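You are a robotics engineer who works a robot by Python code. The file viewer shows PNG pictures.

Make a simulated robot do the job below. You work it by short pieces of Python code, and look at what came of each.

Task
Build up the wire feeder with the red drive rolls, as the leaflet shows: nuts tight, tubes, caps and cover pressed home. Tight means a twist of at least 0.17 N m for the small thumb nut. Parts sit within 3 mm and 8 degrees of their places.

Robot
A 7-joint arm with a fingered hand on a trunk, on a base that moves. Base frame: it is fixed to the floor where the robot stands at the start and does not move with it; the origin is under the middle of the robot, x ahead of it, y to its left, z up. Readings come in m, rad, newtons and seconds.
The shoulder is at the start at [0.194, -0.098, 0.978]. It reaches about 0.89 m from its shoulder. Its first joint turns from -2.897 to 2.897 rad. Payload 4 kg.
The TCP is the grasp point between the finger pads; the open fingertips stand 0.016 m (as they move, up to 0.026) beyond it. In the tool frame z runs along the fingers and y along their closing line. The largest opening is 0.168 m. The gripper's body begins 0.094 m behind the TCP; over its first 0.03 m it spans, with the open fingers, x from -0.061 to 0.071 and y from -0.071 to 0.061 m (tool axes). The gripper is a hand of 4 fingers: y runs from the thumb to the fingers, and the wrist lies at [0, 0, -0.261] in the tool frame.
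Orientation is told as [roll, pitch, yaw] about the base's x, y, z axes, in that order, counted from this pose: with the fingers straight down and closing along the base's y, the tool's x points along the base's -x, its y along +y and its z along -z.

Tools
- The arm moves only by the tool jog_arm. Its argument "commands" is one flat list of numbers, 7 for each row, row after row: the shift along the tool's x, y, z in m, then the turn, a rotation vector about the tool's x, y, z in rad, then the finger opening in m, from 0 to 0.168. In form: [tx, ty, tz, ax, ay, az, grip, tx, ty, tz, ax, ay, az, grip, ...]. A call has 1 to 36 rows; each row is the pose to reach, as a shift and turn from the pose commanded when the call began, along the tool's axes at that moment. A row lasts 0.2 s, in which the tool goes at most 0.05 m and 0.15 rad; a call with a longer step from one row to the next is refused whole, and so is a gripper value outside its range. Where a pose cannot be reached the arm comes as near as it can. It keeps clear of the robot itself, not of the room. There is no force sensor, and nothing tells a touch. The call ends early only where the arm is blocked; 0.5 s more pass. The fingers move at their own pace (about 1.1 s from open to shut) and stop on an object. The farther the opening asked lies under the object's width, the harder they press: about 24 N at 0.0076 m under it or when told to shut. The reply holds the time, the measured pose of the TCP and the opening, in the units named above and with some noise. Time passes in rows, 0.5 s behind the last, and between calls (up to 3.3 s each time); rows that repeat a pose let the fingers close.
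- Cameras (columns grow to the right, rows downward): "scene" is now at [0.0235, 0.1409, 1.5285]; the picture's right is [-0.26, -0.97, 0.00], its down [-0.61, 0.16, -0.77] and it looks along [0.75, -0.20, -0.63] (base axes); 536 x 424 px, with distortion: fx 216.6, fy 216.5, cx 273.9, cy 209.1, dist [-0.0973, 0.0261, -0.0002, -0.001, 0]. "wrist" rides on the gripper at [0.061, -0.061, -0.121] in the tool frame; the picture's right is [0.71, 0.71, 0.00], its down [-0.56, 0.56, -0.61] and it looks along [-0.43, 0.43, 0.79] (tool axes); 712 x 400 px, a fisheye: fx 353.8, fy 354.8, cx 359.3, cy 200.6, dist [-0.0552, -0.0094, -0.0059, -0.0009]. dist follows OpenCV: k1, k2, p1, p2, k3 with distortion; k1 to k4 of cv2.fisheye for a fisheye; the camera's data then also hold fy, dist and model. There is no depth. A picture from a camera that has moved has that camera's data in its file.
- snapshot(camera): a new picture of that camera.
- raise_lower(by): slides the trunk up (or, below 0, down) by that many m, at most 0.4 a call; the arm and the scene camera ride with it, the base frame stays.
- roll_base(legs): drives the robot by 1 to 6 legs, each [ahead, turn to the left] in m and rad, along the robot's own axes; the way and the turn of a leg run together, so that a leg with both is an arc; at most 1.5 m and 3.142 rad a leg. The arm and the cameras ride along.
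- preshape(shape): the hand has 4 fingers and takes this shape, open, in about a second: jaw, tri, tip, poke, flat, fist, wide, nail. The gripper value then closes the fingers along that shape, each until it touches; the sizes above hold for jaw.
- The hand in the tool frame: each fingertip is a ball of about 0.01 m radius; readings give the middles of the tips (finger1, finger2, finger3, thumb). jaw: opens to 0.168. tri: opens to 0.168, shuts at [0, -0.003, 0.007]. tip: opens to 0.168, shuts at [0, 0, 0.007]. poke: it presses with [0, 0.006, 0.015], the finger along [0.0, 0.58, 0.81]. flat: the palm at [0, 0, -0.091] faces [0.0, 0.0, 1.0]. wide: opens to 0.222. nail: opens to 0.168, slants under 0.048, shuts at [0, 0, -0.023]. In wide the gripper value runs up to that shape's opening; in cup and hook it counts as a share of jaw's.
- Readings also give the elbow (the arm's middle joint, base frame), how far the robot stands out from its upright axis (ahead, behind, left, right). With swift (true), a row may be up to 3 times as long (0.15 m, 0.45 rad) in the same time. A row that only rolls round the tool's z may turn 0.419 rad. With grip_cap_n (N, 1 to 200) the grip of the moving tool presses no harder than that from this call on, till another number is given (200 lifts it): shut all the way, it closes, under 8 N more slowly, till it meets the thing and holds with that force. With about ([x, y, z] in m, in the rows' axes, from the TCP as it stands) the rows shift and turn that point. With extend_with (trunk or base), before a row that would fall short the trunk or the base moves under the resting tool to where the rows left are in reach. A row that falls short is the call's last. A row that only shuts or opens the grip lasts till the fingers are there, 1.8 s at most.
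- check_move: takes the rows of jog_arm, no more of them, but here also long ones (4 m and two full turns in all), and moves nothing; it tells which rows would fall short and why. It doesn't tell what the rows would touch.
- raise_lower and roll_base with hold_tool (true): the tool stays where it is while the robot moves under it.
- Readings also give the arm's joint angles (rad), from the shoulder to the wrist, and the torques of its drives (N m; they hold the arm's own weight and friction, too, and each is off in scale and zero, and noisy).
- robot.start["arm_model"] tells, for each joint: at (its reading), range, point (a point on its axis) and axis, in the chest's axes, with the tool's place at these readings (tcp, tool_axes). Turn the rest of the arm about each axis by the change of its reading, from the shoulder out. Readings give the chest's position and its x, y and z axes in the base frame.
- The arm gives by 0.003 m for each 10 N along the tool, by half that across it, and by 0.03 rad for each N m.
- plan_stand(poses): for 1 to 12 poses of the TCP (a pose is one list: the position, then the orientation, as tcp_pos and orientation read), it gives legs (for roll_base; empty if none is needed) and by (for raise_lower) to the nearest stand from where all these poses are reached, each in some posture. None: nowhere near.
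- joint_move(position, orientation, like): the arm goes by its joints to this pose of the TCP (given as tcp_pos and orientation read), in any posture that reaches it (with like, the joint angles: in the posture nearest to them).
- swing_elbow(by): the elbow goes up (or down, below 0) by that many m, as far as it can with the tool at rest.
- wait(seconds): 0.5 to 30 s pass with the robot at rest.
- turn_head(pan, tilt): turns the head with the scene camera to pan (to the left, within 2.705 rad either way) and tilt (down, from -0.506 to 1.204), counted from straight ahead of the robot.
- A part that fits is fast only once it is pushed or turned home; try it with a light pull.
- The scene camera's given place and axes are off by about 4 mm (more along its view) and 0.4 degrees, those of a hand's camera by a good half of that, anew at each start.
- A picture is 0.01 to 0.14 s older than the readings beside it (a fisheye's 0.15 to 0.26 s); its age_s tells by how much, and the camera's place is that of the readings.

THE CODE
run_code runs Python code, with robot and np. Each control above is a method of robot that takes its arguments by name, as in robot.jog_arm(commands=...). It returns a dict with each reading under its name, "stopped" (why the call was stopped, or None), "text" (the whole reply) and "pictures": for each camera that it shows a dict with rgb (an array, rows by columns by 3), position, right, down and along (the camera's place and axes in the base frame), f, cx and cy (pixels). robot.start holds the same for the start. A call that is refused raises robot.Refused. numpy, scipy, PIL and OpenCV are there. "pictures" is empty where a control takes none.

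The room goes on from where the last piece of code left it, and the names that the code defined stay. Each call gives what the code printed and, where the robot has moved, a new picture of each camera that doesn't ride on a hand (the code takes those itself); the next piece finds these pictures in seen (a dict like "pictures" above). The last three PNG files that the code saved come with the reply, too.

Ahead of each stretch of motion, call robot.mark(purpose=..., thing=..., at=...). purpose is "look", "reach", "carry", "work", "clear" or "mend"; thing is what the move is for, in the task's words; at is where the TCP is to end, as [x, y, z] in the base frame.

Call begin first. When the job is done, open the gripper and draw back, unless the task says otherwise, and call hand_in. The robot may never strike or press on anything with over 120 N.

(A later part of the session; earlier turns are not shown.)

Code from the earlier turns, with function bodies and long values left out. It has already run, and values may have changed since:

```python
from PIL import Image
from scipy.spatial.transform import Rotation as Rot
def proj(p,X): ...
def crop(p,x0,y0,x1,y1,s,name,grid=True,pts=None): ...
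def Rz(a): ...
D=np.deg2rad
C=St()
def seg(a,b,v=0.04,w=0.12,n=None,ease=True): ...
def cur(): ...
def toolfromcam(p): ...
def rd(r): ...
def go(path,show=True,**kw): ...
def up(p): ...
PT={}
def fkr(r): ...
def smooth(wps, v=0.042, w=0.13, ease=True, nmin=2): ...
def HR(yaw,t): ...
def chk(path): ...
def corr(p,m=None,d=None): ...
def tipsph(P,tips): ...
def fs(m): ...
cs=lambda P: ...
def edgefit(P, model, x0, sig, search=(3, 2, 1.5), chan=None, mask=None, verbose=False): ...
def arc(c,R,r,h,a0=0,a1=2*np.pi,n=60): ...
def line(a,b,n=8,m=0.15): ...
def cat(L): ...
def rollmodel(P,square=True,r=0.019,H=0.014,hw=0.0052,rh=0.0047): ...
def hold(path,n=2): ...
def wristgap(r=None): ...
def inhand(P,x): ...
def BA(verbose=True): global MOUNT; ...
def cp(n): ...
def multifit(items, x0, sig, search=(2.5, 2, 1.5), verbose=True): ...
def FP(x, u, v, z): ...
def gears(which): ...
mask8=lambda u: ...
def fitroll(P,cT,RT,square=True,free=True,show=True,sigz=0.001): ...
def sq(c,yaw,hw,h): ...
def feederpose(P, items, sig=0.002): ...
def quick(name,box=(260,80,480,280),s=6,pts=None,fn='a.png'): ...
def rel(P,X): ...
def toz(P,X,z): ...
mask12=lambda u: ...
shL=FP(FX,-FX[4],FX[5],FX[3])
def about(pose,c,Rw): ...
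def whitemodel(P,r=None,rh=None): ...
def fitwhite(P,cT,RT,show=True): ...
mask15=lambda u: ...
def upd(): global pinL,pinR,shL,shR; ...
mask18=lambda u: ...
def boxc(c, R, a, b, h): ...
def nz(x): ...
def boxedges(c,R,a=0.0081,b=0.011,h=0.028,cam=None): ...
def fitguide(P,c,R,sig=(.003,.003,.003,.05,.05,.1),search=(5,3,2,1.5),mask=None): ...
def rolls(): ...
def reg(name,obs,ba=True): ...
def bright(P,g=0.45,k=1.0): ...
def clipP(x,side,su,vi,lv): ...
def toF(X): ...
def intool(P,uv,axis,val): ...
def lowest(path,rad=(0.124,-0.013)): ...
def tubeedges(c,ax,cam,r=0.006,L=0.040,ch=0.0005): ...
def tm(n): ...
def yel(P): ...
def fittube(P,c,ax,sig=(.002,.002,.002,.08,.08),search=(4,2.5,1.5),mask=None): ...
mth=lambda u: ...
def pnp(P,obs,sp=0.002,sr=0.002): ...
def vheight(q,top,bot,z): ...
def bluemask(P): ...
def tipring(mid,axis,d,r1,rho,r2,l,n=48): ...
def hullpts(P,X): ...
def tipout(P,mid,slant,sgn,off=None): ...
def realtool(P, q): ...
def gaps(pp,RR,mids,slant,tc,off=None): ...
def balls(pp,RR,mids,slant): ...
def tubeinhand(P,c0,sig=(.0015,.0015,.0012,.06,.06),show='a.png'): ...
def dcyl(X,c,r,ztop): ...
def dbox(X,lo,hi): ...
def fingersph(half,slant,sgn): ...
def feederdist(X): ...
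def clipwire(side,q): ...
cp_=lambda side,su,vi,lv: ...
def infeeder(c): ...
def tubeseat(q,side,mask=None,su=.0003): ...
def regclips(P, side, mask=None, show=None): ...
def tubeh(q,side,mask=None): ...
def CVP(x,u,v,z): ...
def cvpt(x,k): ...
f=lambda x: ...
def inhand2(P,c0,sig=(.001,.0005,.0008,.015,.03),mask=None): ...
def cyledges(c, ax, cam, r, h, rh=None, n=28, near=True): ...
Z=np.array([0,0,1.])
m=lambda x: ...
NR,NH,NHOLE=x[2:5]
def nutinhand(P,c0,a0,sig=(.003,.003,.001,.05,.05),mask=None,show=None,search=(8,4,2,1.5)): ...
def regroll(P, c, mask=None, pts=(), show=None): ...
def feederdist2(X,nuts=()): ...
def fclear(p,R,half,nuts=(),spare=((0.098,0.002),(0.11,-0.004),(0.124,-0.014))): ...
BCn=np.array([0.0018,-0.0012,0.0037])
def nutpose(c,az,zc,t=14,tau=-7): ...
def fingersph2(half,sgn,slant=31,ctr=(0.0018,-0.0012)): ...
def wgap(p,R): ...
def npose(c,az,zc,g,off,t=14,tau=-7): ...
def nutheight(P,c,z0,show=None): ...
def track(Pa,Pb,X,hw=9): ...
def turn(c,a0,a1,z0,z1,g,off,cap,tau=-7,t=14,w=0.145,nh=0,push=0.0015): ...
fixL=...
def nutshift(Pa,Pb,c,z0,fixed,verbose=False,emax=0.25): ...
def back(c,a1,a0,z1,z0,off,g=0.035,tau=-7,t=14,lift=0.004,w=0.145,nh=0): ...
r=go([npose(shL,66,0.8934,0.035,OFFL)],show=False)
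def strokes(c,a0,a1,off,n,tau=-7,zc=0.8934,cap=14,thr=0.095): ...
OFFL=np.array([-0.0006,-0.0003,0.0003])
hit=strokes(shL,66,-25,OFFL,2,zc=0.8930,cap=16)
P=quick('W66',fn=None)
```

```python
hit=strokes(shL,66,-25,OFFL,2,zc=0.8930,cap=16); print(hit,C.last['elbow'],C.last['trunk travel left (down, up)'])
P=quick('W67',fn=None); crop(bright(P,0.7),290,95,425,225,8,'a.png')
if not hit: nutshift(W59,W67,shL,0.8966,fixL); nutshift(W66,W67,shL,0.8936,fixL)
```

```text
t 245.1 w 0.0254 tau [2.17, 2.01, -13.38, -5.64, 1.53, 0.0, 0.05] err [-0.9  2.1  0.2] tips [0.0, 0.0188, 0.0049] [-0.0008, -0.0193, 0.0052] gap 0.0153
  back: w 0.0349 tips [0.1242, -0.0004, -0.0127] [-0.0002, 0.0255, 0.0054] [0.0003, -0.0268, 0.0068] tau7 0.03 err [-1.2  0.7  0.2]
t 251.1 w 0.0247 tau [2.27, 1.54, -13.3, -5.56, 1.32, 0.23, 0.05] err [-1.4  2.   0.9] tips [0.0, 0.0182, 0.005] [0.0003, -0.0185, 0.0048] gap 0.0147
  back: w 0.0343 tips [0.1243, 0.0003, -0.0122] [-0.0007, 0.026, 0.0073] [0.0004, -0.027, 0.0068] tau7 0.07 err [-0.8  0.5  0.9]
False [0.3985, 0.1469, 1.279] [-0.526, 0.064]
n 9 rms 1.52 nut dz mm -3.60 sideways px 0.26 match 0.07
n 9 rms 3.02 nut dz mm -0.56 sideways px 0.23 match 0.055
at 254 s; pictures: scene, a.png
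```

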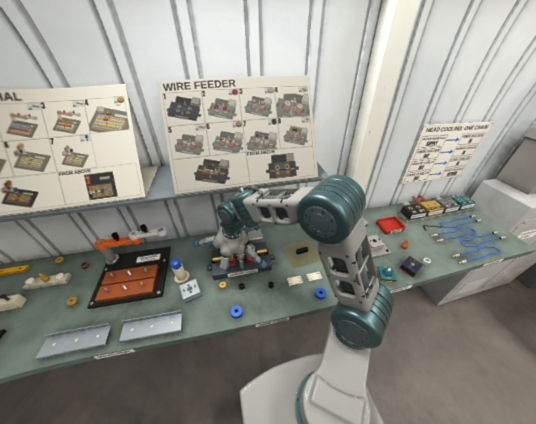

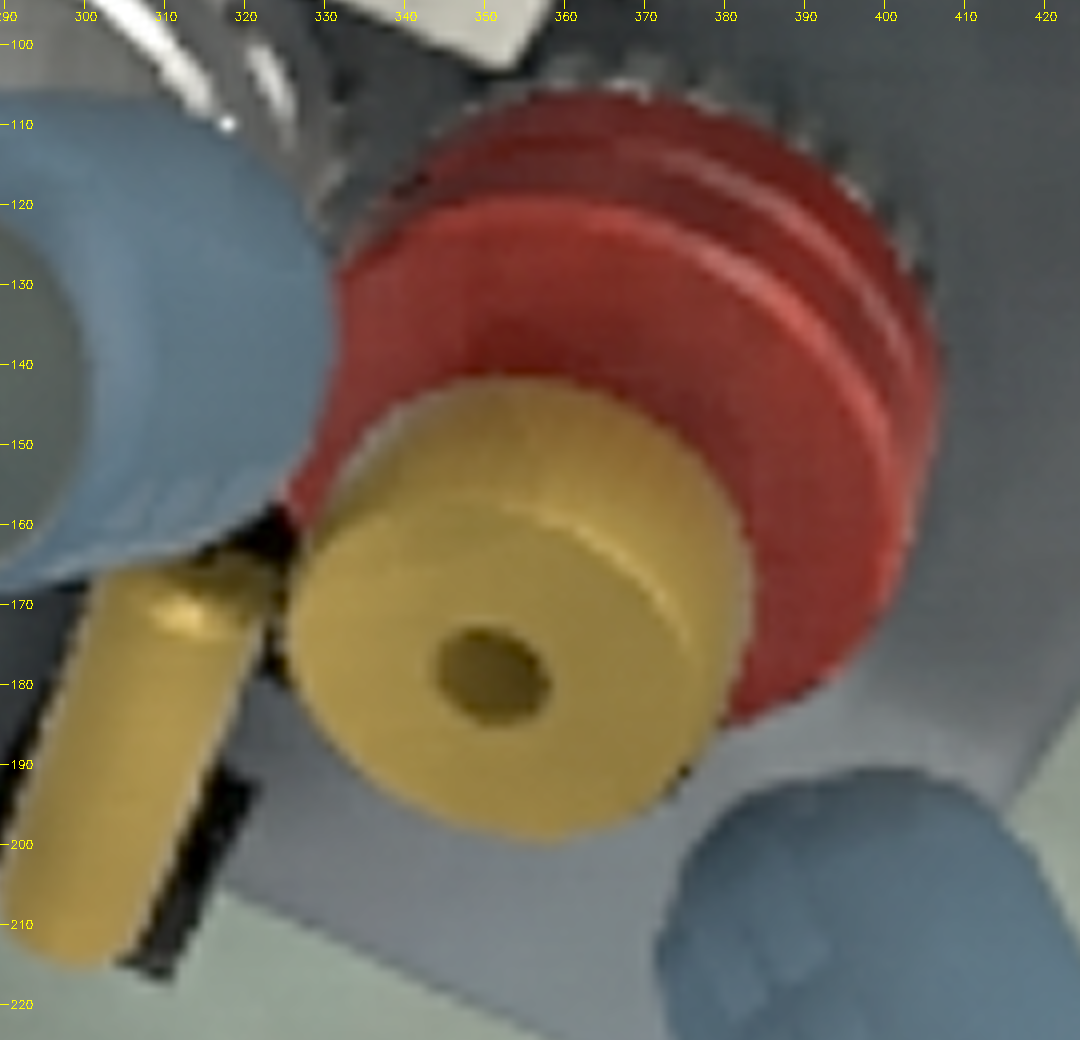

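```python
hit=strokes(shL,66,-25,OFFL,2,zc=0.8928,cap=16); print(hit,C.last['elbow'],C.last['trunk travel left (down, up)'])
P=quick('W68',fn=None); crop(bright(P,0.7),290,95,425,225,8,'a.png')
if not hit: nutshift(W59,W68,shL,0.8966,fixL); nutshift(W67,W68,shL,0.8931,fixL)
```

```text
t 257.3 w 0.0236 tau [0.98, 1.5, -12.87, -5.58, 0.95, -0.16, 0.04] err [-0.7  2.2  1.4] tips [0.0003, 0.0197, 0.0054] [0.0, -0.0185, 0.0057] gap 0.0135
  back: w 0.0356 tips [0.1238, 0.0001, -0.0134] [-0.0002, 0.0268, 0.0052] [0.0002, -0.0268, 0.0072] tau7 0.08 err [0.6 0.3 1.1]
t 263.8 w 0.0252 tau [1.75, 1.73, -12.97, -5.83, 1.12, -0.16, 0.21] err [-1.5  2.1  1. ] tips [-0.0007, 0.019, 0.005] [0.0004, -0.0182, 0.0057] gap 0.0152
True [0.4189, 0.2352, 1.2581] [-0.526, 0.064]
at 264 s; pictures: scene, a.png
```

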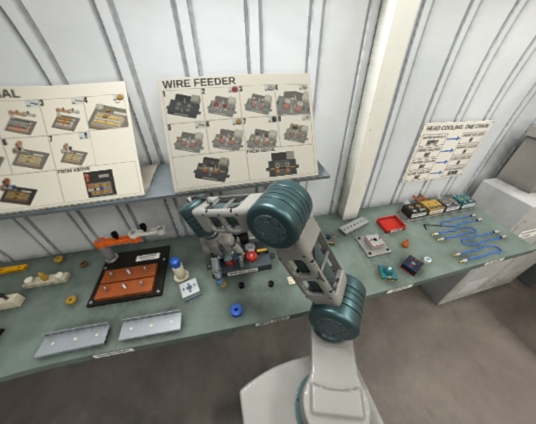

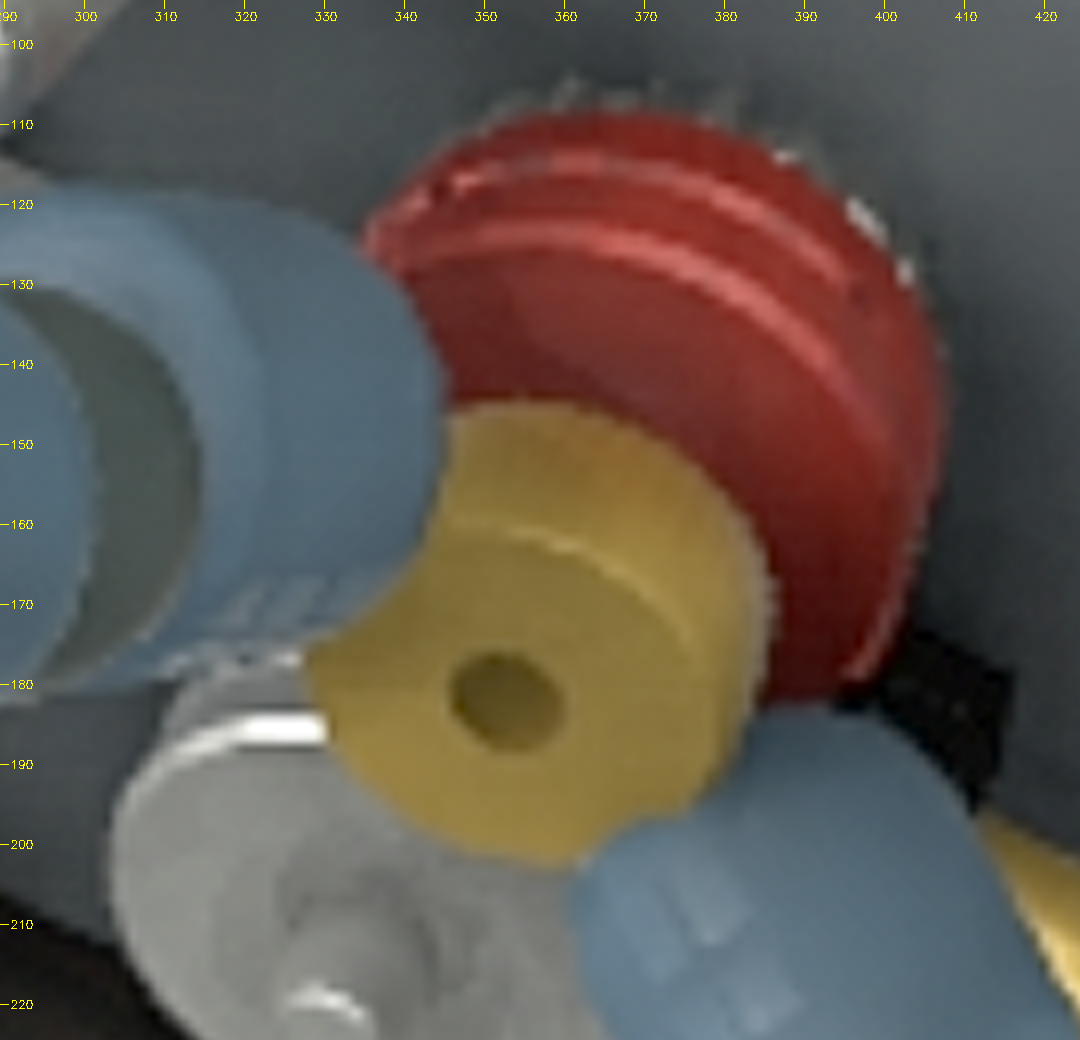

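```python
q68=regroll(W68,shL,mask=lambda u:(u[:,1]<178)&(u[:,0]>338)&~((u[:,0]<389)&(u[:,1]>141)))
pp,RR=realtool(W68,q68); print('pinch centre',(pp+RR@BCn-np.r_[shL[:2],0]).round(4),'cmd',(C.p+C.R@BCn-np.r_[shL[:2],0]).round(4))
for tau,zc,t in((0,0.8892,14),(-2,0.890,14),(-3,0.8903,13),(-4,0.8905,14)):
    print('tau',tau,'zc',zc)
    print('  '.join('%d:%.1f%s/%d'%((az,)+fclear(*nutpose(shL,az,zc,t,tau),0.0228)[:2]+(wgap(*nutpose(shL,az,zc,t,tau)),)) for az in range(68,-45,-6)))
```

```text
roll fix [ 3.04 -1.76 -2.47  0.   -0.07  0.01] n 49 res 0.15
pinch centre [6.00e-04 0.00e+00 8.89e-01] cmd [-6.000e-04 -3.000e-04  8.913e-01]
tau 0 zc 0.8892
68:-0.4deck/-8  62:2.0rL/-2  56:2.0rL/2  50:1.1guide/7  44:-0.3guide/12  38:-1.5guide/16  32:-2.4guide/20  26:-2.8guide/23  20:-2.5guide/25  14:-1.4guide/27  8:0.2guide/28  2:2.0rL/29  -4:2.0rL/29  -10:0.0pFt/28  -16:-2.7pFt/26  -22:-4.4pFt/24  -28:-4.5pFt/21  -34:-2.9pFt/17  -40:-0.2pFt/13
tau -2 zc 0.89
68:0.3deck/0  62:2.0rL/5  56:2.0rL/10  50:2.0rL/14  44:0.9guide/18  38:-0.3guide/22  32:-1.4guide/25  26:-1.9guide/27  20:-1.6guide/29  14:-0.6guide/29  8:0.9guide/30  2:2.0rL/29  -4:2.0rL/28  -10:1.1pFt/26  -16:-1.4pFt/24  -22:-2.7pFt/20  -28:-2.7pFt/17  -34:-1.4pFt/12  -40:1.0pFt/8
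tau -3 zc 0.8903
68:1.9rL/2  62:1.9rL/7  56:1.9rL/11  50:1.9rL/15  44:1.3guide/18  38:0.1guide/21  32:-1.0guide/23  26:-1.5guide/25  20:-1.2guide/26  14:-0.2guide/26  8:1.3guide/26  2:1.9rL/25  -4:1.9rL/23  -10:1.9rL/21  -16:-0.3pFt/18  -22:-1.7pFt/15  -28:-1.8pFt/11  -34:-0.7pFt/6  -40:1.5pFt/1
tau -4 zc 0.8905
68:0.8deck/8  62:1.7rL/13  56:1.7rL/17  50:1.7rL/21  44:1.7rL/25  38:0.4guide/27  32:-0.6guide/29  26:-1.0guide/31  20:-0.8guide/32  14:0.2guide/32  8:1.6guide/31  2:1.7rL/29  -4:1.7rL/27  -10:1.7rL/25  -16:0.1pFt/21  -22:-1.1pFt/17  -28:-1.0pFt/13  -34:0.2pFt/7  -40:1.7rL/2
at 264 s; pictures: none, as the robot has not moved
```

```python
def rep(r): print('t',r['clock'],'w',r['width'],'tau',r['joint torques'],'err',((np.array(r['tcp_pos'])-C.p)*1000).round(1),'rot',np.rad2deg(Rot.from_matrix(rd(r)[1]@C.R.T).as_rotvec()).round(2),'tips',r['fingertips'][1],r['fingertips'][3],'gap',wristgap())
OF=np.array([-0.0008,0.0,0.0])
robot.mark(purpose='work',thing='thumb nut',at=list(npose(shL,-16,0.8902,0,OF,14,-3)[0]))
path=[(C.p.copy(),C.R.copy(),0.034),npose(shL,-17,0.8925,0.034,OF,14,-6),npose(shL,-9,0.8925,0.033,OF,14,-5),npose(shL,-1,0.8918,0.031,OF,14,-4),npose(shL,7,0.8902,0.030,OF,14,-3),npose(shL,8,0.8900,0.030,OF,14,-3)]
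r=go(path,show=False); rep(r)
path=[npose(shL,8,0.8900,0.012,OF,14,-3)]+[npose(shL,a,0.8900,0.012,OF,14,-3) for a in(4,-1,-6)]
r=go(path,show=False,grip_cap_n=26); rep(r)
if r['joint torques'][6]<0.36:
    r=go([npose(shL,a,0.8900,0.012,OF,14,-3) for a in(-11,-16)],show=False); rep(r)
P=quick('W69',fn=None); crop(bright(P,0.7),250,75,425,235,6,'a.png');
```

```text
t 266.1 w 0.0305 tau [0.66, 0.44, -12.25, -6.21, 0.36, -0.1, 0.08] err [-1.7  0.4  0.2] rot [ 0.14 -0.21 -0.01] tips [0.0002, 0.0249, 0.0078] [-0.0003, -0.0252, 0.006] gap 0.0347
t 268.0 w 0.0225 tau [0.44, 0.61, -12.3, -5.95, 1.02, -0.04, 0.16] err [-2.4  0.5  0.9] rot [ 0.33 -0.03  0.24] tips [-0.0001, 0.0179, 0.0063] [-0.0001, -0.0191, 0.0059] gap 0.0302
t 268.9 w 0.0224 tau [-0.01, -0.02, -12.16, -5.22, 0.4, 1.05, 0.13] err [-0.2  0.8 -0.2] rot [ 0.27 -0.07 -0.15] tips [-0.0001, 0.0179, 0.0063] [0.0011, -0.0183, 0.0054] gap 0.0268
at 269 s; pictures: scene, a.png
```

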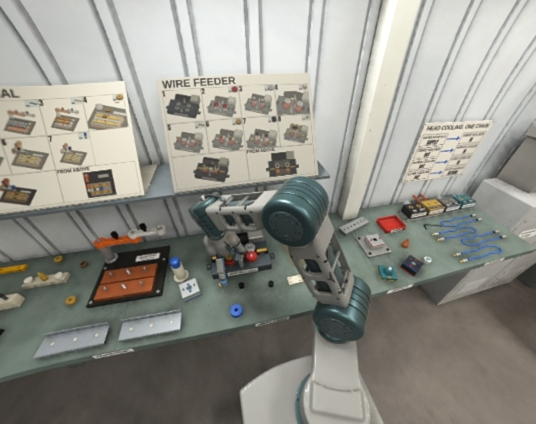

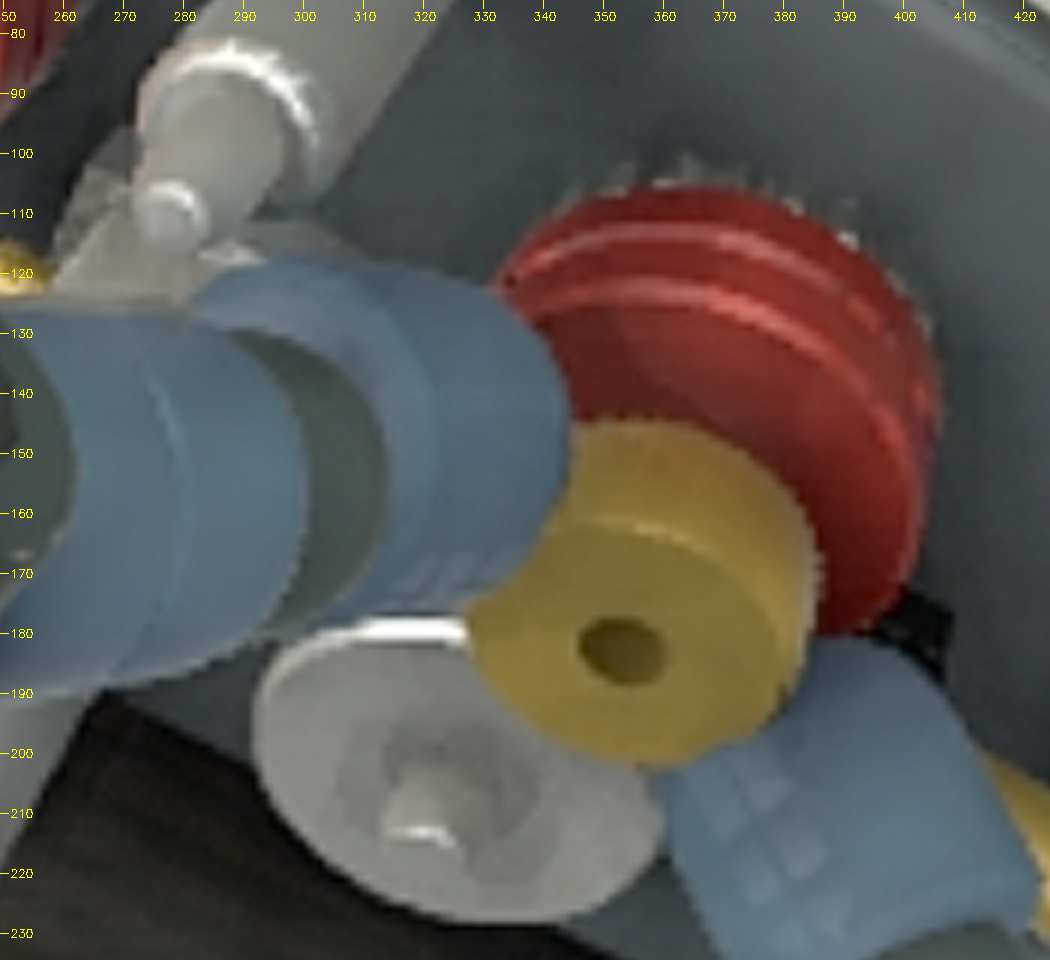

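```python
def rollpose(c,azm,psi,zc,off,g,t=14,tau=-3):
    p,R=nutpose(c,azm,zc,t,tau); Rr=R@Rz(-D(psi))   # psi>0: counter-clockwise from above
    return (p+off,Rr,g)
for psi in(14,12,6,0,-6,-12,-14):
    p,R,_=rollpose(shL,-3,psi,0.8902,0*OF,0); print(psi,np.rad2deg(np.arctan2(-R[0,1],R[1,1])).round(1),fclear(p,R,0.0228),fclear(p,R,0.0262),(p+R@(BCn+[0,0.0228,0]))[2].round(4),(p+R@(BCn-[0,0.0228,0]))[2].round(4))
def flick(c,azm,zc,off,tau=-3,amp=12,g=0.012,cap=30):
    path=[(C.p.copy(),C.R.copy(),0.033)]+seg((C.p.copy(),C.R.copy(),0.033),rollpose(c,azm,amp,zc,off,0.030,tau=tau),w=0.14)
    path+=[rollpose(c,azm,amp,zc,off,0.030,tau=tau),rollpose(c,azm,amp,zc,off,g,tau=tau)]
    r=go(path,show=False,grip_cap_n=cap); rep(r)
    r=go([rollpose(c,azm,-amp,zc,off,g,tau=tau)],show=False); rep(r); return r
robot.mark(purpose='work',thing='thumb nut',at=list(rollpose(shL,-3,-12,0.89,OF,0)[0]))
r=flick(shL,-3,0.8900,OF,amp=11.9)
r=robot.wait(seconds=0.5); rep(r)
```

```text
14 10.7 (np.float64(0.5), 'rL', 0) (np.float64(0.0), 'guide', 8) 0.8878 0.8928
12 8.7 (np.float64(0.6), 'rL', 0) (np.float64(0.5), 'guide', 8) 0.888 0.8926
6 2.8 (np.float64(1.2), 'rL', 0) (np.float64(2.3), 'guide', 8) 0.8885 0.892
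0 -3.0 (np.float64(1.8), 'rL', 0) (np.float64(3.0), 'rL', 0) 0.889 0.8914
-6 -8.8 (np.float64(1.4), 'pFt', 13) (np.float64(0.3), 'pFt', 13) 0.8896 0.8908
-12 -14.6 (np.float64(-1.9), 'pFt', 13) (np.float64(-3.7), 'pFt', 13) 0.8901 0.8902
-14 -16.6 (np.float64(-2.9), 'pFt', 13) (np.float64(-4.9), 'pFt', 13) 0.8903 0.8899
t 272.1 w 0.0204 tau [0.53, 0.18, -13.03, -5.99, 0.63, -0.14, 0.06] err [-0.5  1.   0.1] rot [0.46 0.23 0.02] tips [0.0, 0.0197, 0.0072] [0.0011, -0.0183, 0.0054] gap 0.0312
t 272.9 w 0.0214 tau [-1.04, -0.09, -13.61, -6.92, 0.36, -0.5, 0.21] err [-0.2 -1.4 -0.9] rot [-0.15  0.2   0.09] tips [0.0, 0.0188, 0.0059] [-0.0001, -0.0179, 0.0048] gap 0.0313
t 273.4 w 0.0214 tau [-0.65, -0.42, -13.98, -7.01, 0.2, -0.63, 0.2] err [-0.2 -1.3 -0.9] rot [-0.22  0.16  0.36] tips [0.0, 0.0188, 0.0059] [-0.0001, -0.0179, 0.0048] gap 0.031
at 273 s; pictures: scene
```

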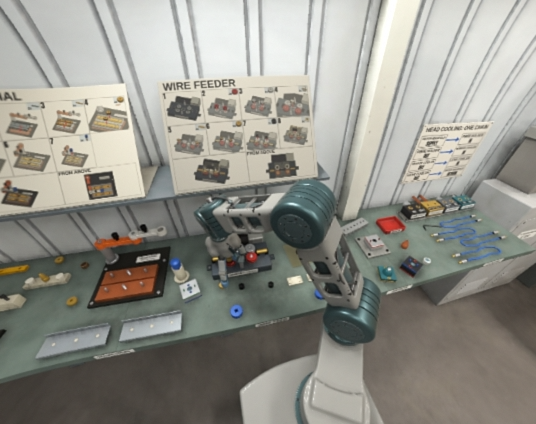

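```python
def tq(n=4):
    v=np.array([robot.wait(seconds=0.5)['joint torques'] for i in range(n)]); print('tau7',v[:,6],'mean',v.mean(0).round(3)); return v[:,6].mean()
tq(4)
P=quick('W70',fn=None); crop(bright(P,0.7),300,115,420,225,10,'a.png');
Image.fromarray(bright(P,0.7)['rgb']).resize((1424,800),Image.BICUBIC).save('b.png')
```

```text
tau7 [0.23 0.25 0.23 0.24] mean [ -0.732  -0.473 -13.753  -7.06    0.188  -0.607   0.238]
at 275 s; pictures: scene, a.png, b.png
```

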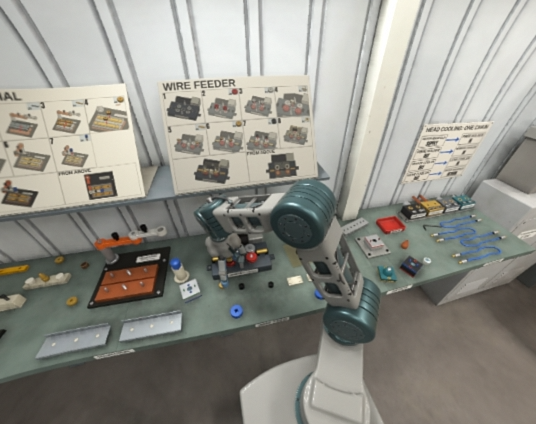

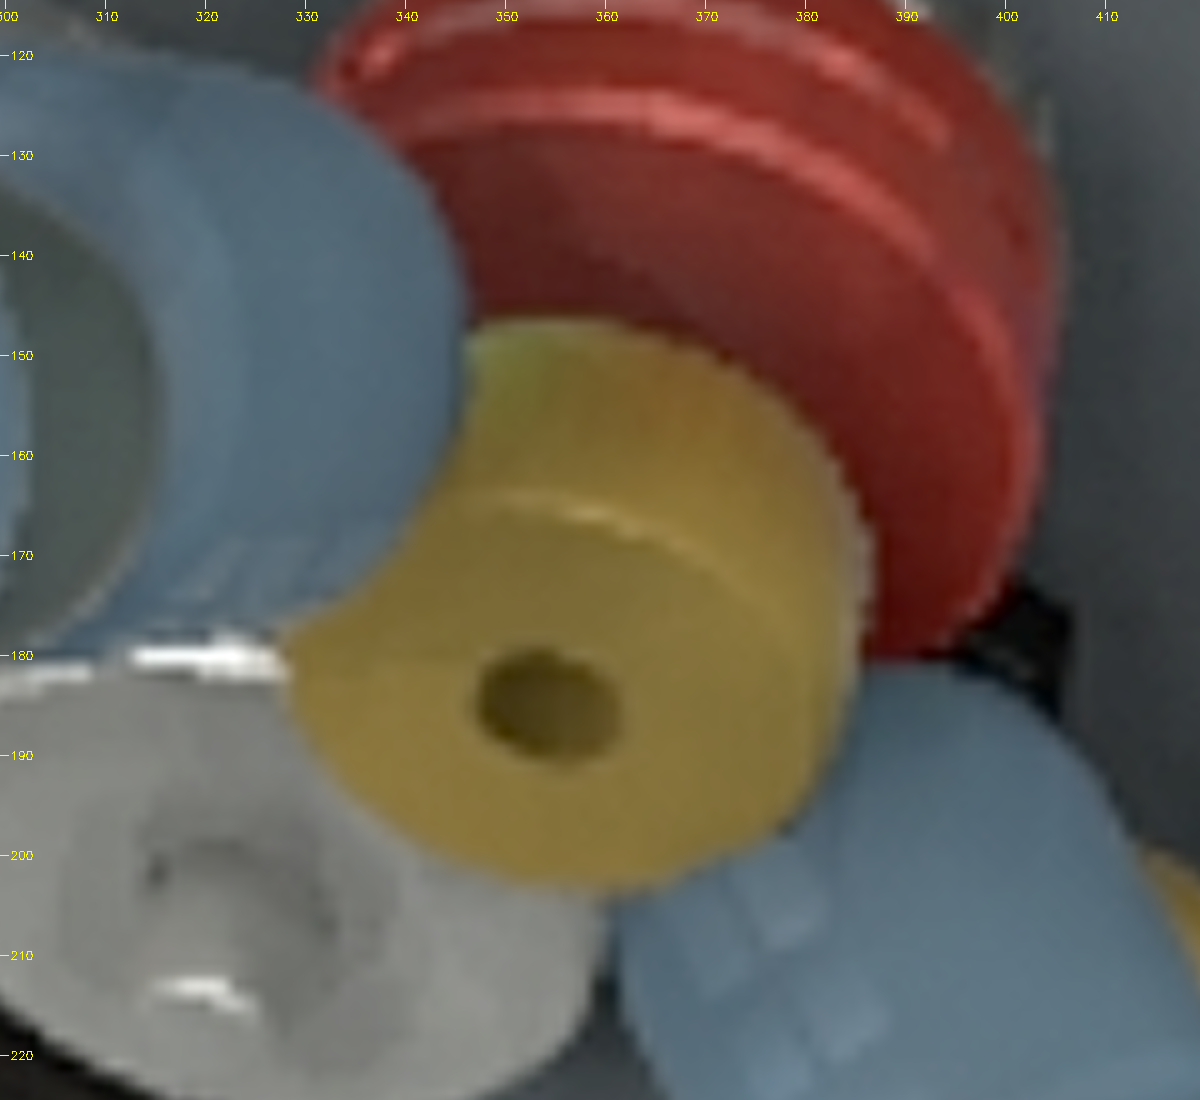

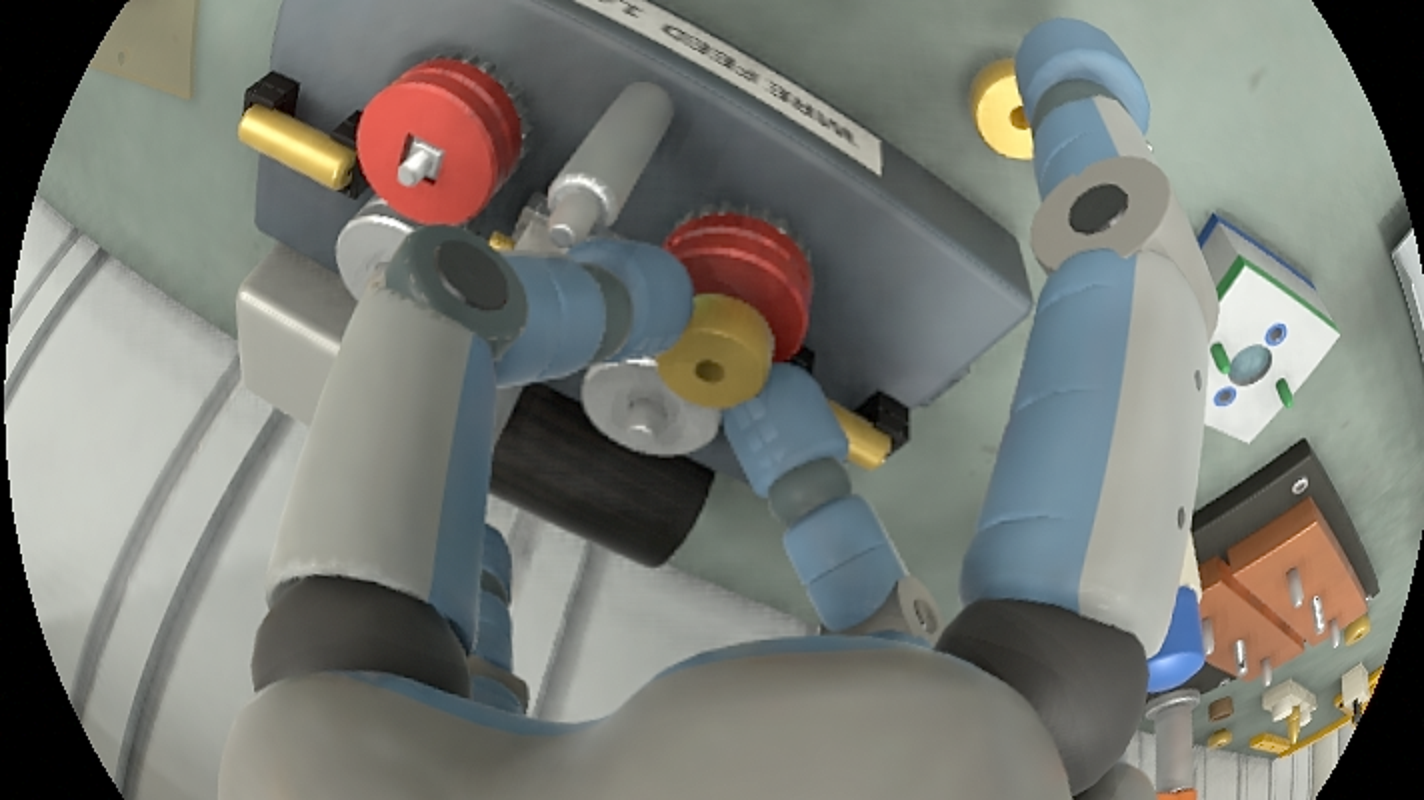

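```python
OF=np.array([-0.0008,-0.0003,0.0])
r=flick(shL,-3,0.8898,OF,amp=11.9); tq(3)
P=quick('W71',fn=None); crop(bright(P,0.7),300,115,420,225,10,'a.png');
```

```text
t 278.5 w 0.0213 tau [0.86, 0.2, -13.59, -5.95, 0.59, -0.1, 0.17] err [-2.   1.1 -0.5] rot [0.36 0.15 0.05] tips [-0.0001, 0.0204, 0.0061] [0.0005, -0.0181, 0.0065] gap 0.0314
t 279.2 w 0.0221 tau [-0.51, 0.14, -13.93, -7.63, 0.35, -0.61, 0.22] err [0.1 0.5 0. ] rot [0.1  0.08 0.1 ] tips [0.0004, 0.0194, 0.0063] [0.0006, -0.0172, 0.0047] gap 0.0313
tau7 [0.18 0.21 0.22] mean [ -0.7    -0.41  -14.207  -7.75    0.31   -0.823   0.203]
at 281 s; pictures: scene, a.png
```

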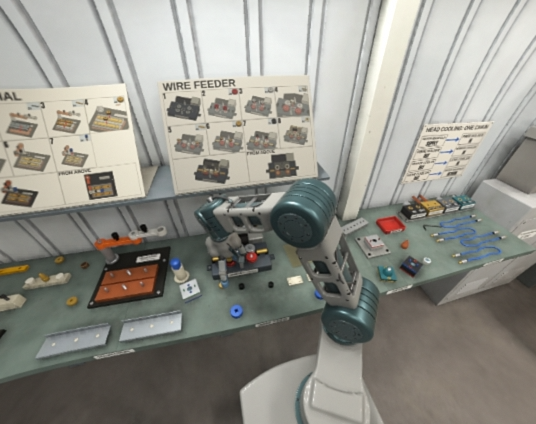

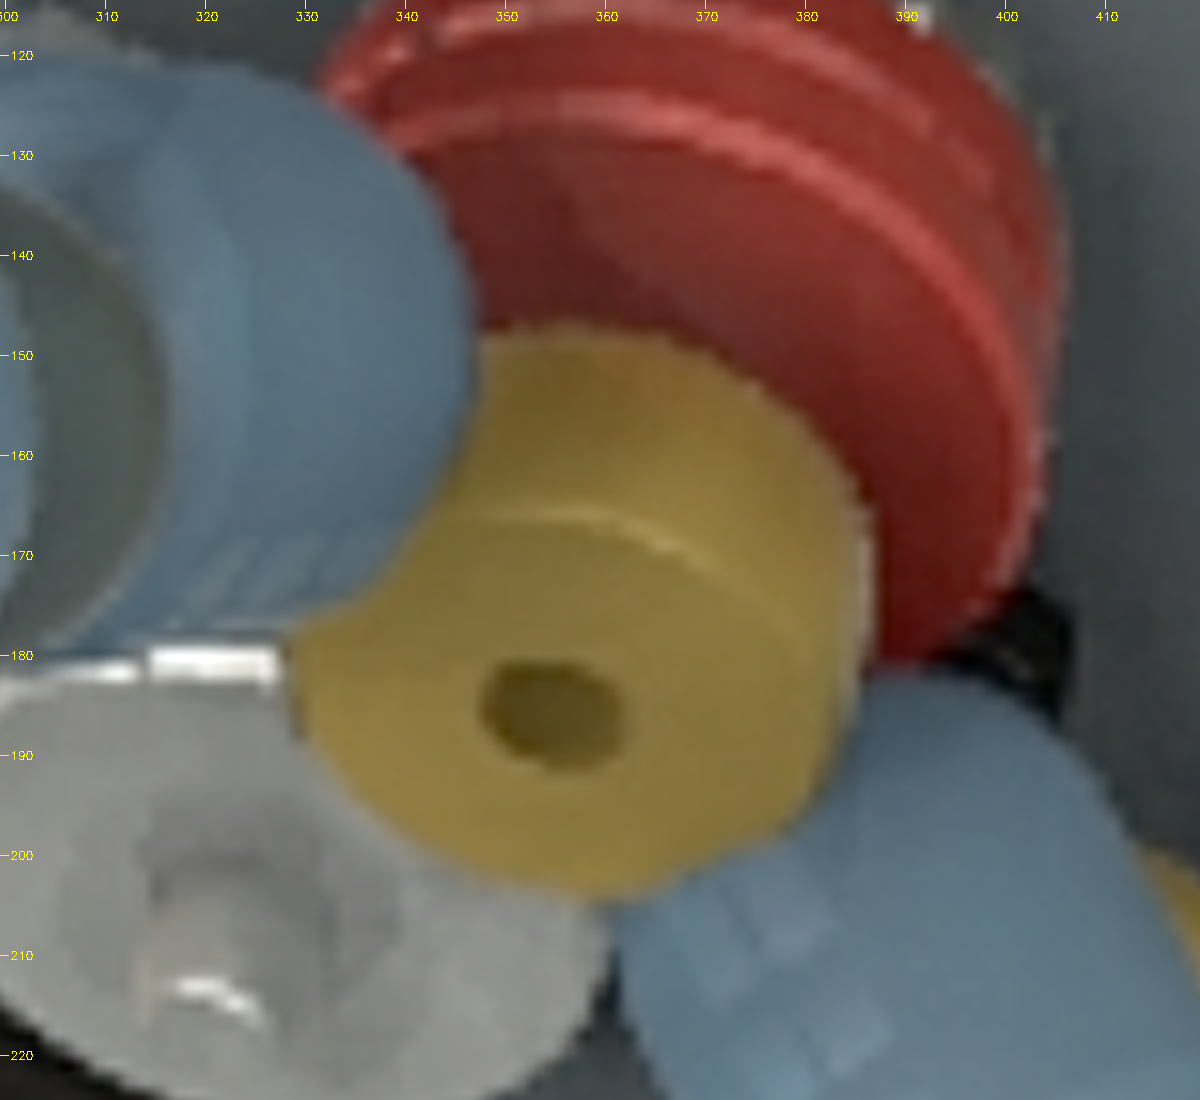

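```python
def wrench(r,t0,tau=None):
    p,R,pts,axs=fkr(r); c=p+R@BCn; dt=(np.array(r['joint torques']) if tau is None else tau)-t0
    J=np.array([np.cross(axs[i],c-pts[i]) for i in range(6)]); w=np.array([1,1,1,1,2,2.])
    F=np.linalg.lstsq(J*w[:,None],-dt[:6]*w,rcond=None)[0]; return F.round(1)   # force on the hand
def tqv(n=3):
    v=np.array([C.last['joint torques']]+[robot.wait(seconds=0.5)['joint torques'] for i in range(n-1)]); return v.mean(0)
OF=np.array([-0.0003,-0.0008,0.0])
robot.mark(purpose='work',thing='thumb nut',at=list(npose(shL,-14,0.90,0,OF,11,0)[0]))
up=npose(shL,0,0.901,0.033,OF,12,-1); hv=npose(shL,14,0.907,0.012,OF,11,0)
path=[(C.p.copy(),C.R.copy(),0.033),(C.p+[0,0,0.005],C.R.copy(),0.033)]; path+=seg(path[-1],up,n=2); path+=[npose(shL,7,0.906,0.024,OF,11.5,0),hv,hv]
chk(path); r=go(path,show=False,grip_cap_n=200); rep(r); t0=tqv(2); print(t0.round(2))
path=[npose(shL,14,z,0.012,OF,11,0) for z in(0.903,0.899,0.895,0.891,0.888)]
r=go(path,show=False); rep(r); t1=tqv(3); print(t1.round(2),'force on hand',wrench(r,t0,t1))
P=quick('W72',fn=None); crop(bright(P,0.7),290,105,420,225,9,'a.png');
```

```text
t 283.8 w 0.0118 tau [0.38, 0.04, -12.63, -6.2, 0.23, -0.19, 0.06] err [-0.9 -0.4  0.3] rot [ 0.08 -0.1   0.05] tips [0.0001, 0.0143, 0.0059] [-0.0003, -0.0157, 0.0071] gap 0.0162
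[  0.34   0.08 -12.52  -6.24   0.24  -0.18   0.06]
t 285.8 w 0.0165 tau [0.07, 0.48, -0.88, 1.68, -0.04, 1.19, 0.03] err [ 0.5  3.1 12.9] rot [ 0.82 -0.74  0.05] tips [0.0002, 0.0127, 0.0042] [-0.0001, -0.0153, 0.0053] gap 0.0205
[ 0.1   0.24 -1.15  1.6  -0.19  1.1   0.05] force on hand [-0.2 -0.1 26.1]
at 287 s; pictures: scene, a.png
```

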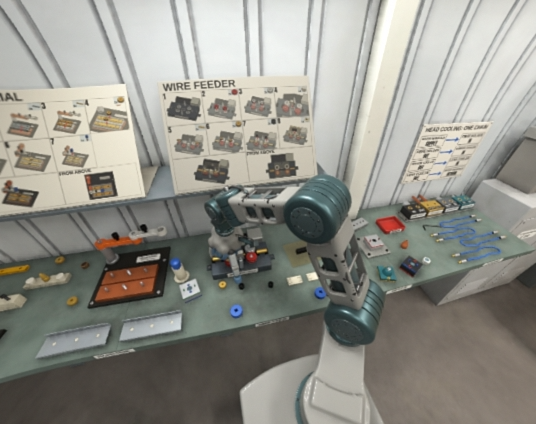

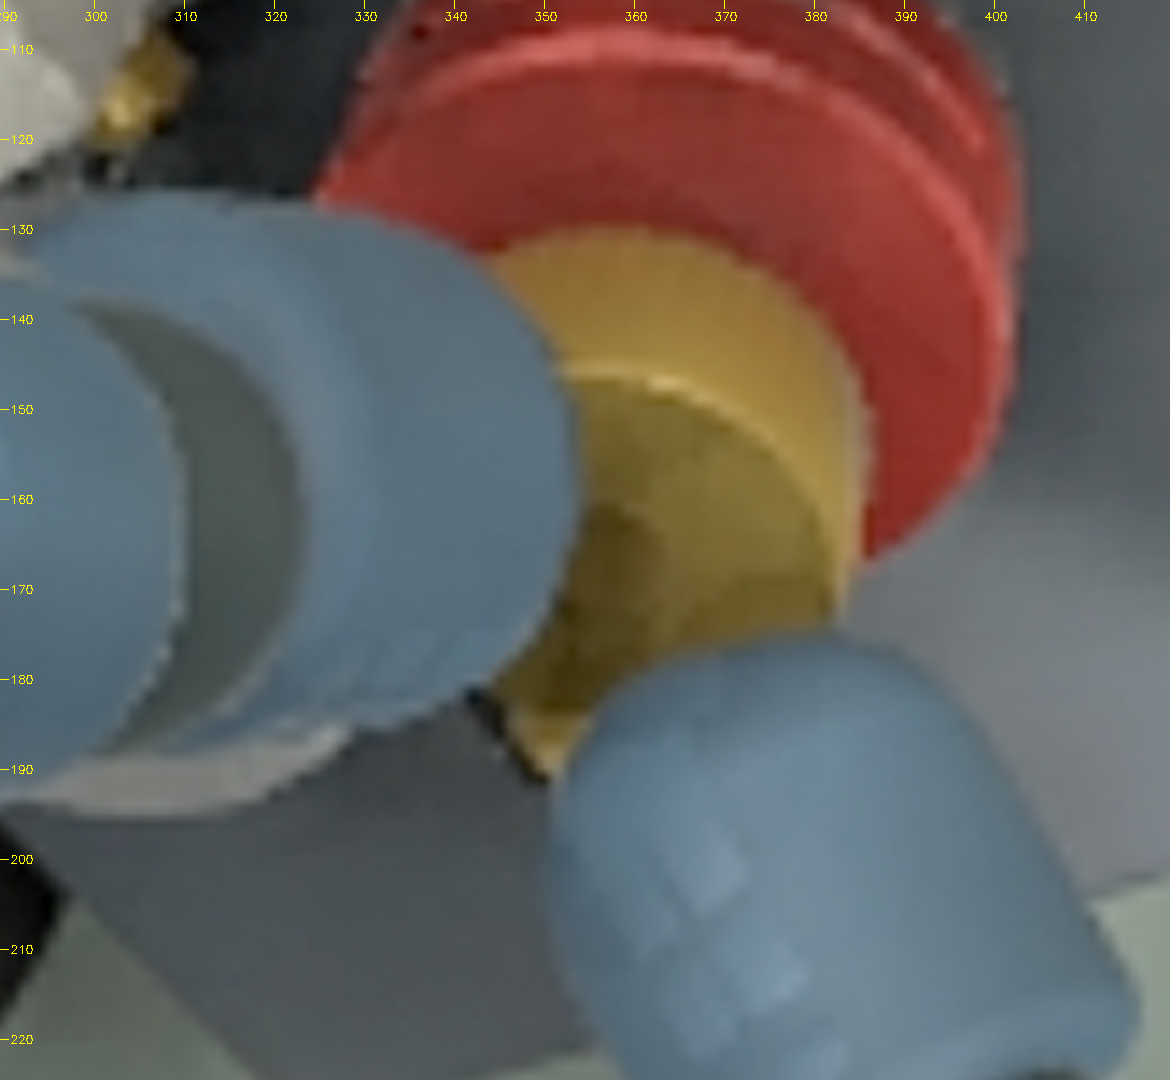

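```python
q72=pnp(W72,[(np.r_[shL[:2],0.8926],(357.3,166.8),.7)]); pp,RR=realtool(W72,q72)
o=pp+RR@BCn-np.r_[shL[:2],0]; print('pinch centre',o.round(4),'in tool',(RR.T@np.r_[o[:2],0]).round(4))
print(regroll(W72,shL,mask=lambda u:(u[:,1]<165)&((u[:,1]<125)|(u[:,0]>388)))['position']-q72['position'])
```

```text
pose fix mm/mrad [ 0.47 -1.83 -0.97 -0.02 -0.01  0.01] sd [0.92 1.04 1.5 ] max res 0.1
pinch centre [7.000e-04 3.000e-04 8.995e-01] in tool [-0.0008  0.0001  0.0002]
roll fix [ 0.78 -0.73 -1.52  0.14 -0.01  0.  ] n 62 res 0.2
[ 0.00031215  0.00108427 -0.00056596]
at 287 s; pictures: none, as the robot has not moved
```

```python
OF2=OF+[-0.0004,-0.001,0]
path=[npose(shL,14,0.8845,0.012,OF2,11,0)]+[npose(shL,a,0.8845,0.012,OF2,11,0) for a in(8,1,-6,-13)]
r=go(path,show=False); rep(r); t2=tqv(4); print(t2.round(2),'force on hand',wrench(r,t0,t2))
P=quick('W73',fn=None); crop(bright(P,0.7),290,105,420,225,9,'a.png');
```

```text
t 288.1 w 0.0169 tau [0.51, 0.97, 3.1, 4.46, -0.61, 1.85, 0.43] err [-0.8  3.9 17.4] rot [ 0.98 -0.99  0.57] tips [0.0002, 0.0123, 0.0038] [-0.0004, -0.0136, 0.0043] gap 0.022
[ 0.64  0.51  2.8   4.49 -0.65  1.76  0.38] force on hand [ 1.2  1.7 34.9]
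at 290 s; pictures: scene, a.png
```

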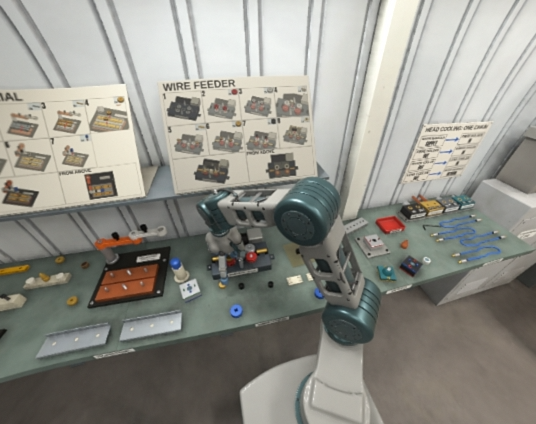

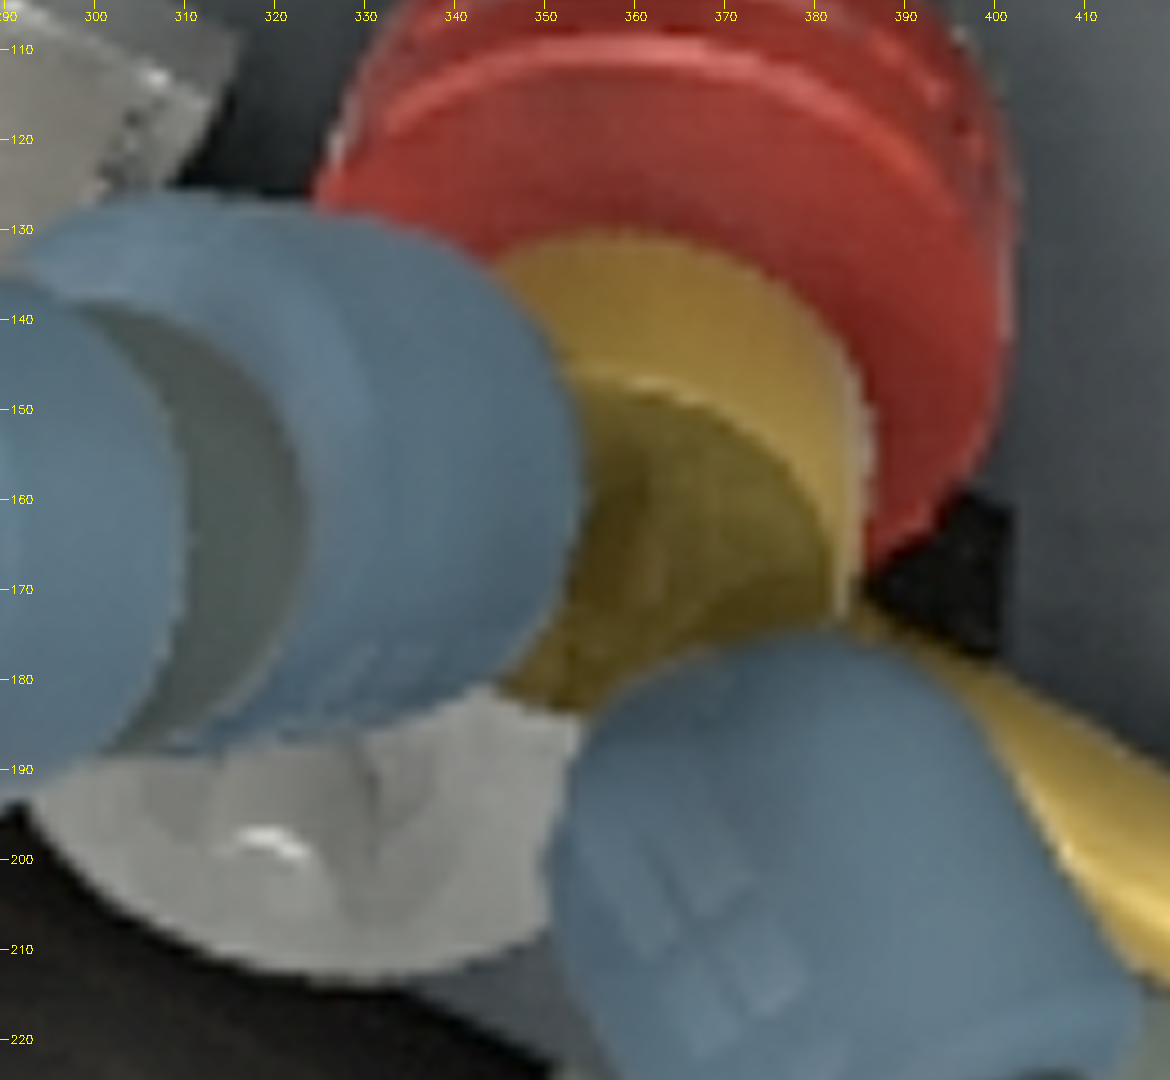

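```python
robot.mark(purpose='clear',thing='thumb nut',at=list(npose(shL,-13,0.912,0,OF,11,0)[0]))
path=[npose(shL,-13,0.895,0.012,OF2,11,0),npose(shL,-13,0.906,0.012,OF,11,0),npose(shL,-10,0.914,0.024,OF,11,0)]
go(path,show=False)
Rn=HR(0,9.5); n1=np.array([PT['nut1'][0],PT['nut1'][1],0.8338])
pn=n1-Rn@BCn+[-0.0005,0,0.003]
robot.mark(purpose='reach',thing='thumb nut',at=list(pn))
path=smooth([cur(),(np.array([0.618,0.385,0.917]),HR(-2,10),0.036),(np.array([0.585,0.396,0.885]),Rn,0.036),(pn+[0,0,0.012],Rn,0.036),(pn,Rn,0.036)],v=0.028)
path=[(p,R,0.036) for p,R,g in path]
print([fclear(p,R,0.029,[(shL,0.8926)],spare=((0.124,-0.014),) if i>2 else ((0.105,0),(0.124,-0.014))) for i,(p,R,g) in enumerate(path)]); chk(path); r=go(hold(path,2)); print(r['fingertips'])
P=quick('W74',fn=None); q=dict(corr(P),done=True)
m=lambda x: cyledges(np.r_[x[:2],0.8363],Z,q['position'],NR,NH,NHOLE)
x,sd=multifit([(q,m,None)],PT['nut1'][:2],np.array([.003,.003]),search=(6,3,1.5,1.2)); print(x.round(4))
pp,RR=toolfromcam(P); print('balls',(pp+RR@BCn).round(4),'real-cmd',(pp-C.p).round(4))
crop(bright(P,0.8),300,110,420,220,9,'a.png',pts=proj(q,m(x)[0]));
```

```text
[(np.float64(6.8), 'pFt', 10), (np.float64(17.7), 'pFt', 11), (np.float64(29.5), 'pFt', 13), (np.float64(22.6), 'deck', 0), (np.float64(10.0), 'wL', 17), (np.float64(7.0), 'deck', 17)]
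t 292.3 tcp [0.5757 0.3975 0.8408] err mm [-2.4  1.1  0.1] rot err deg [ 0.06  0.1  -0.11] w 0.0358 
 q [0.538, -1.489, 0.429, 1.901, 0.182, 0.714, -0.698] tau [0.76, -0.02, -12.59, -5.16, 0.28, 0.0, 0.04] trunk [-0.526, 0.064]
[[0.1238, 0.0007, -0.0125], [0.0002, 0.0268, 0.0062], [-0.1235, 0.0, -0.0125], [0.0003, -0.0276, 0.0066]]
n [90] med 0.301
[0.5767 0.3963]
balls [0.5761 0.3971 0.8354] real-cmd [-0.0008  0.0019 -0.0014]
at 292 s; pictures: scene, a.png
```

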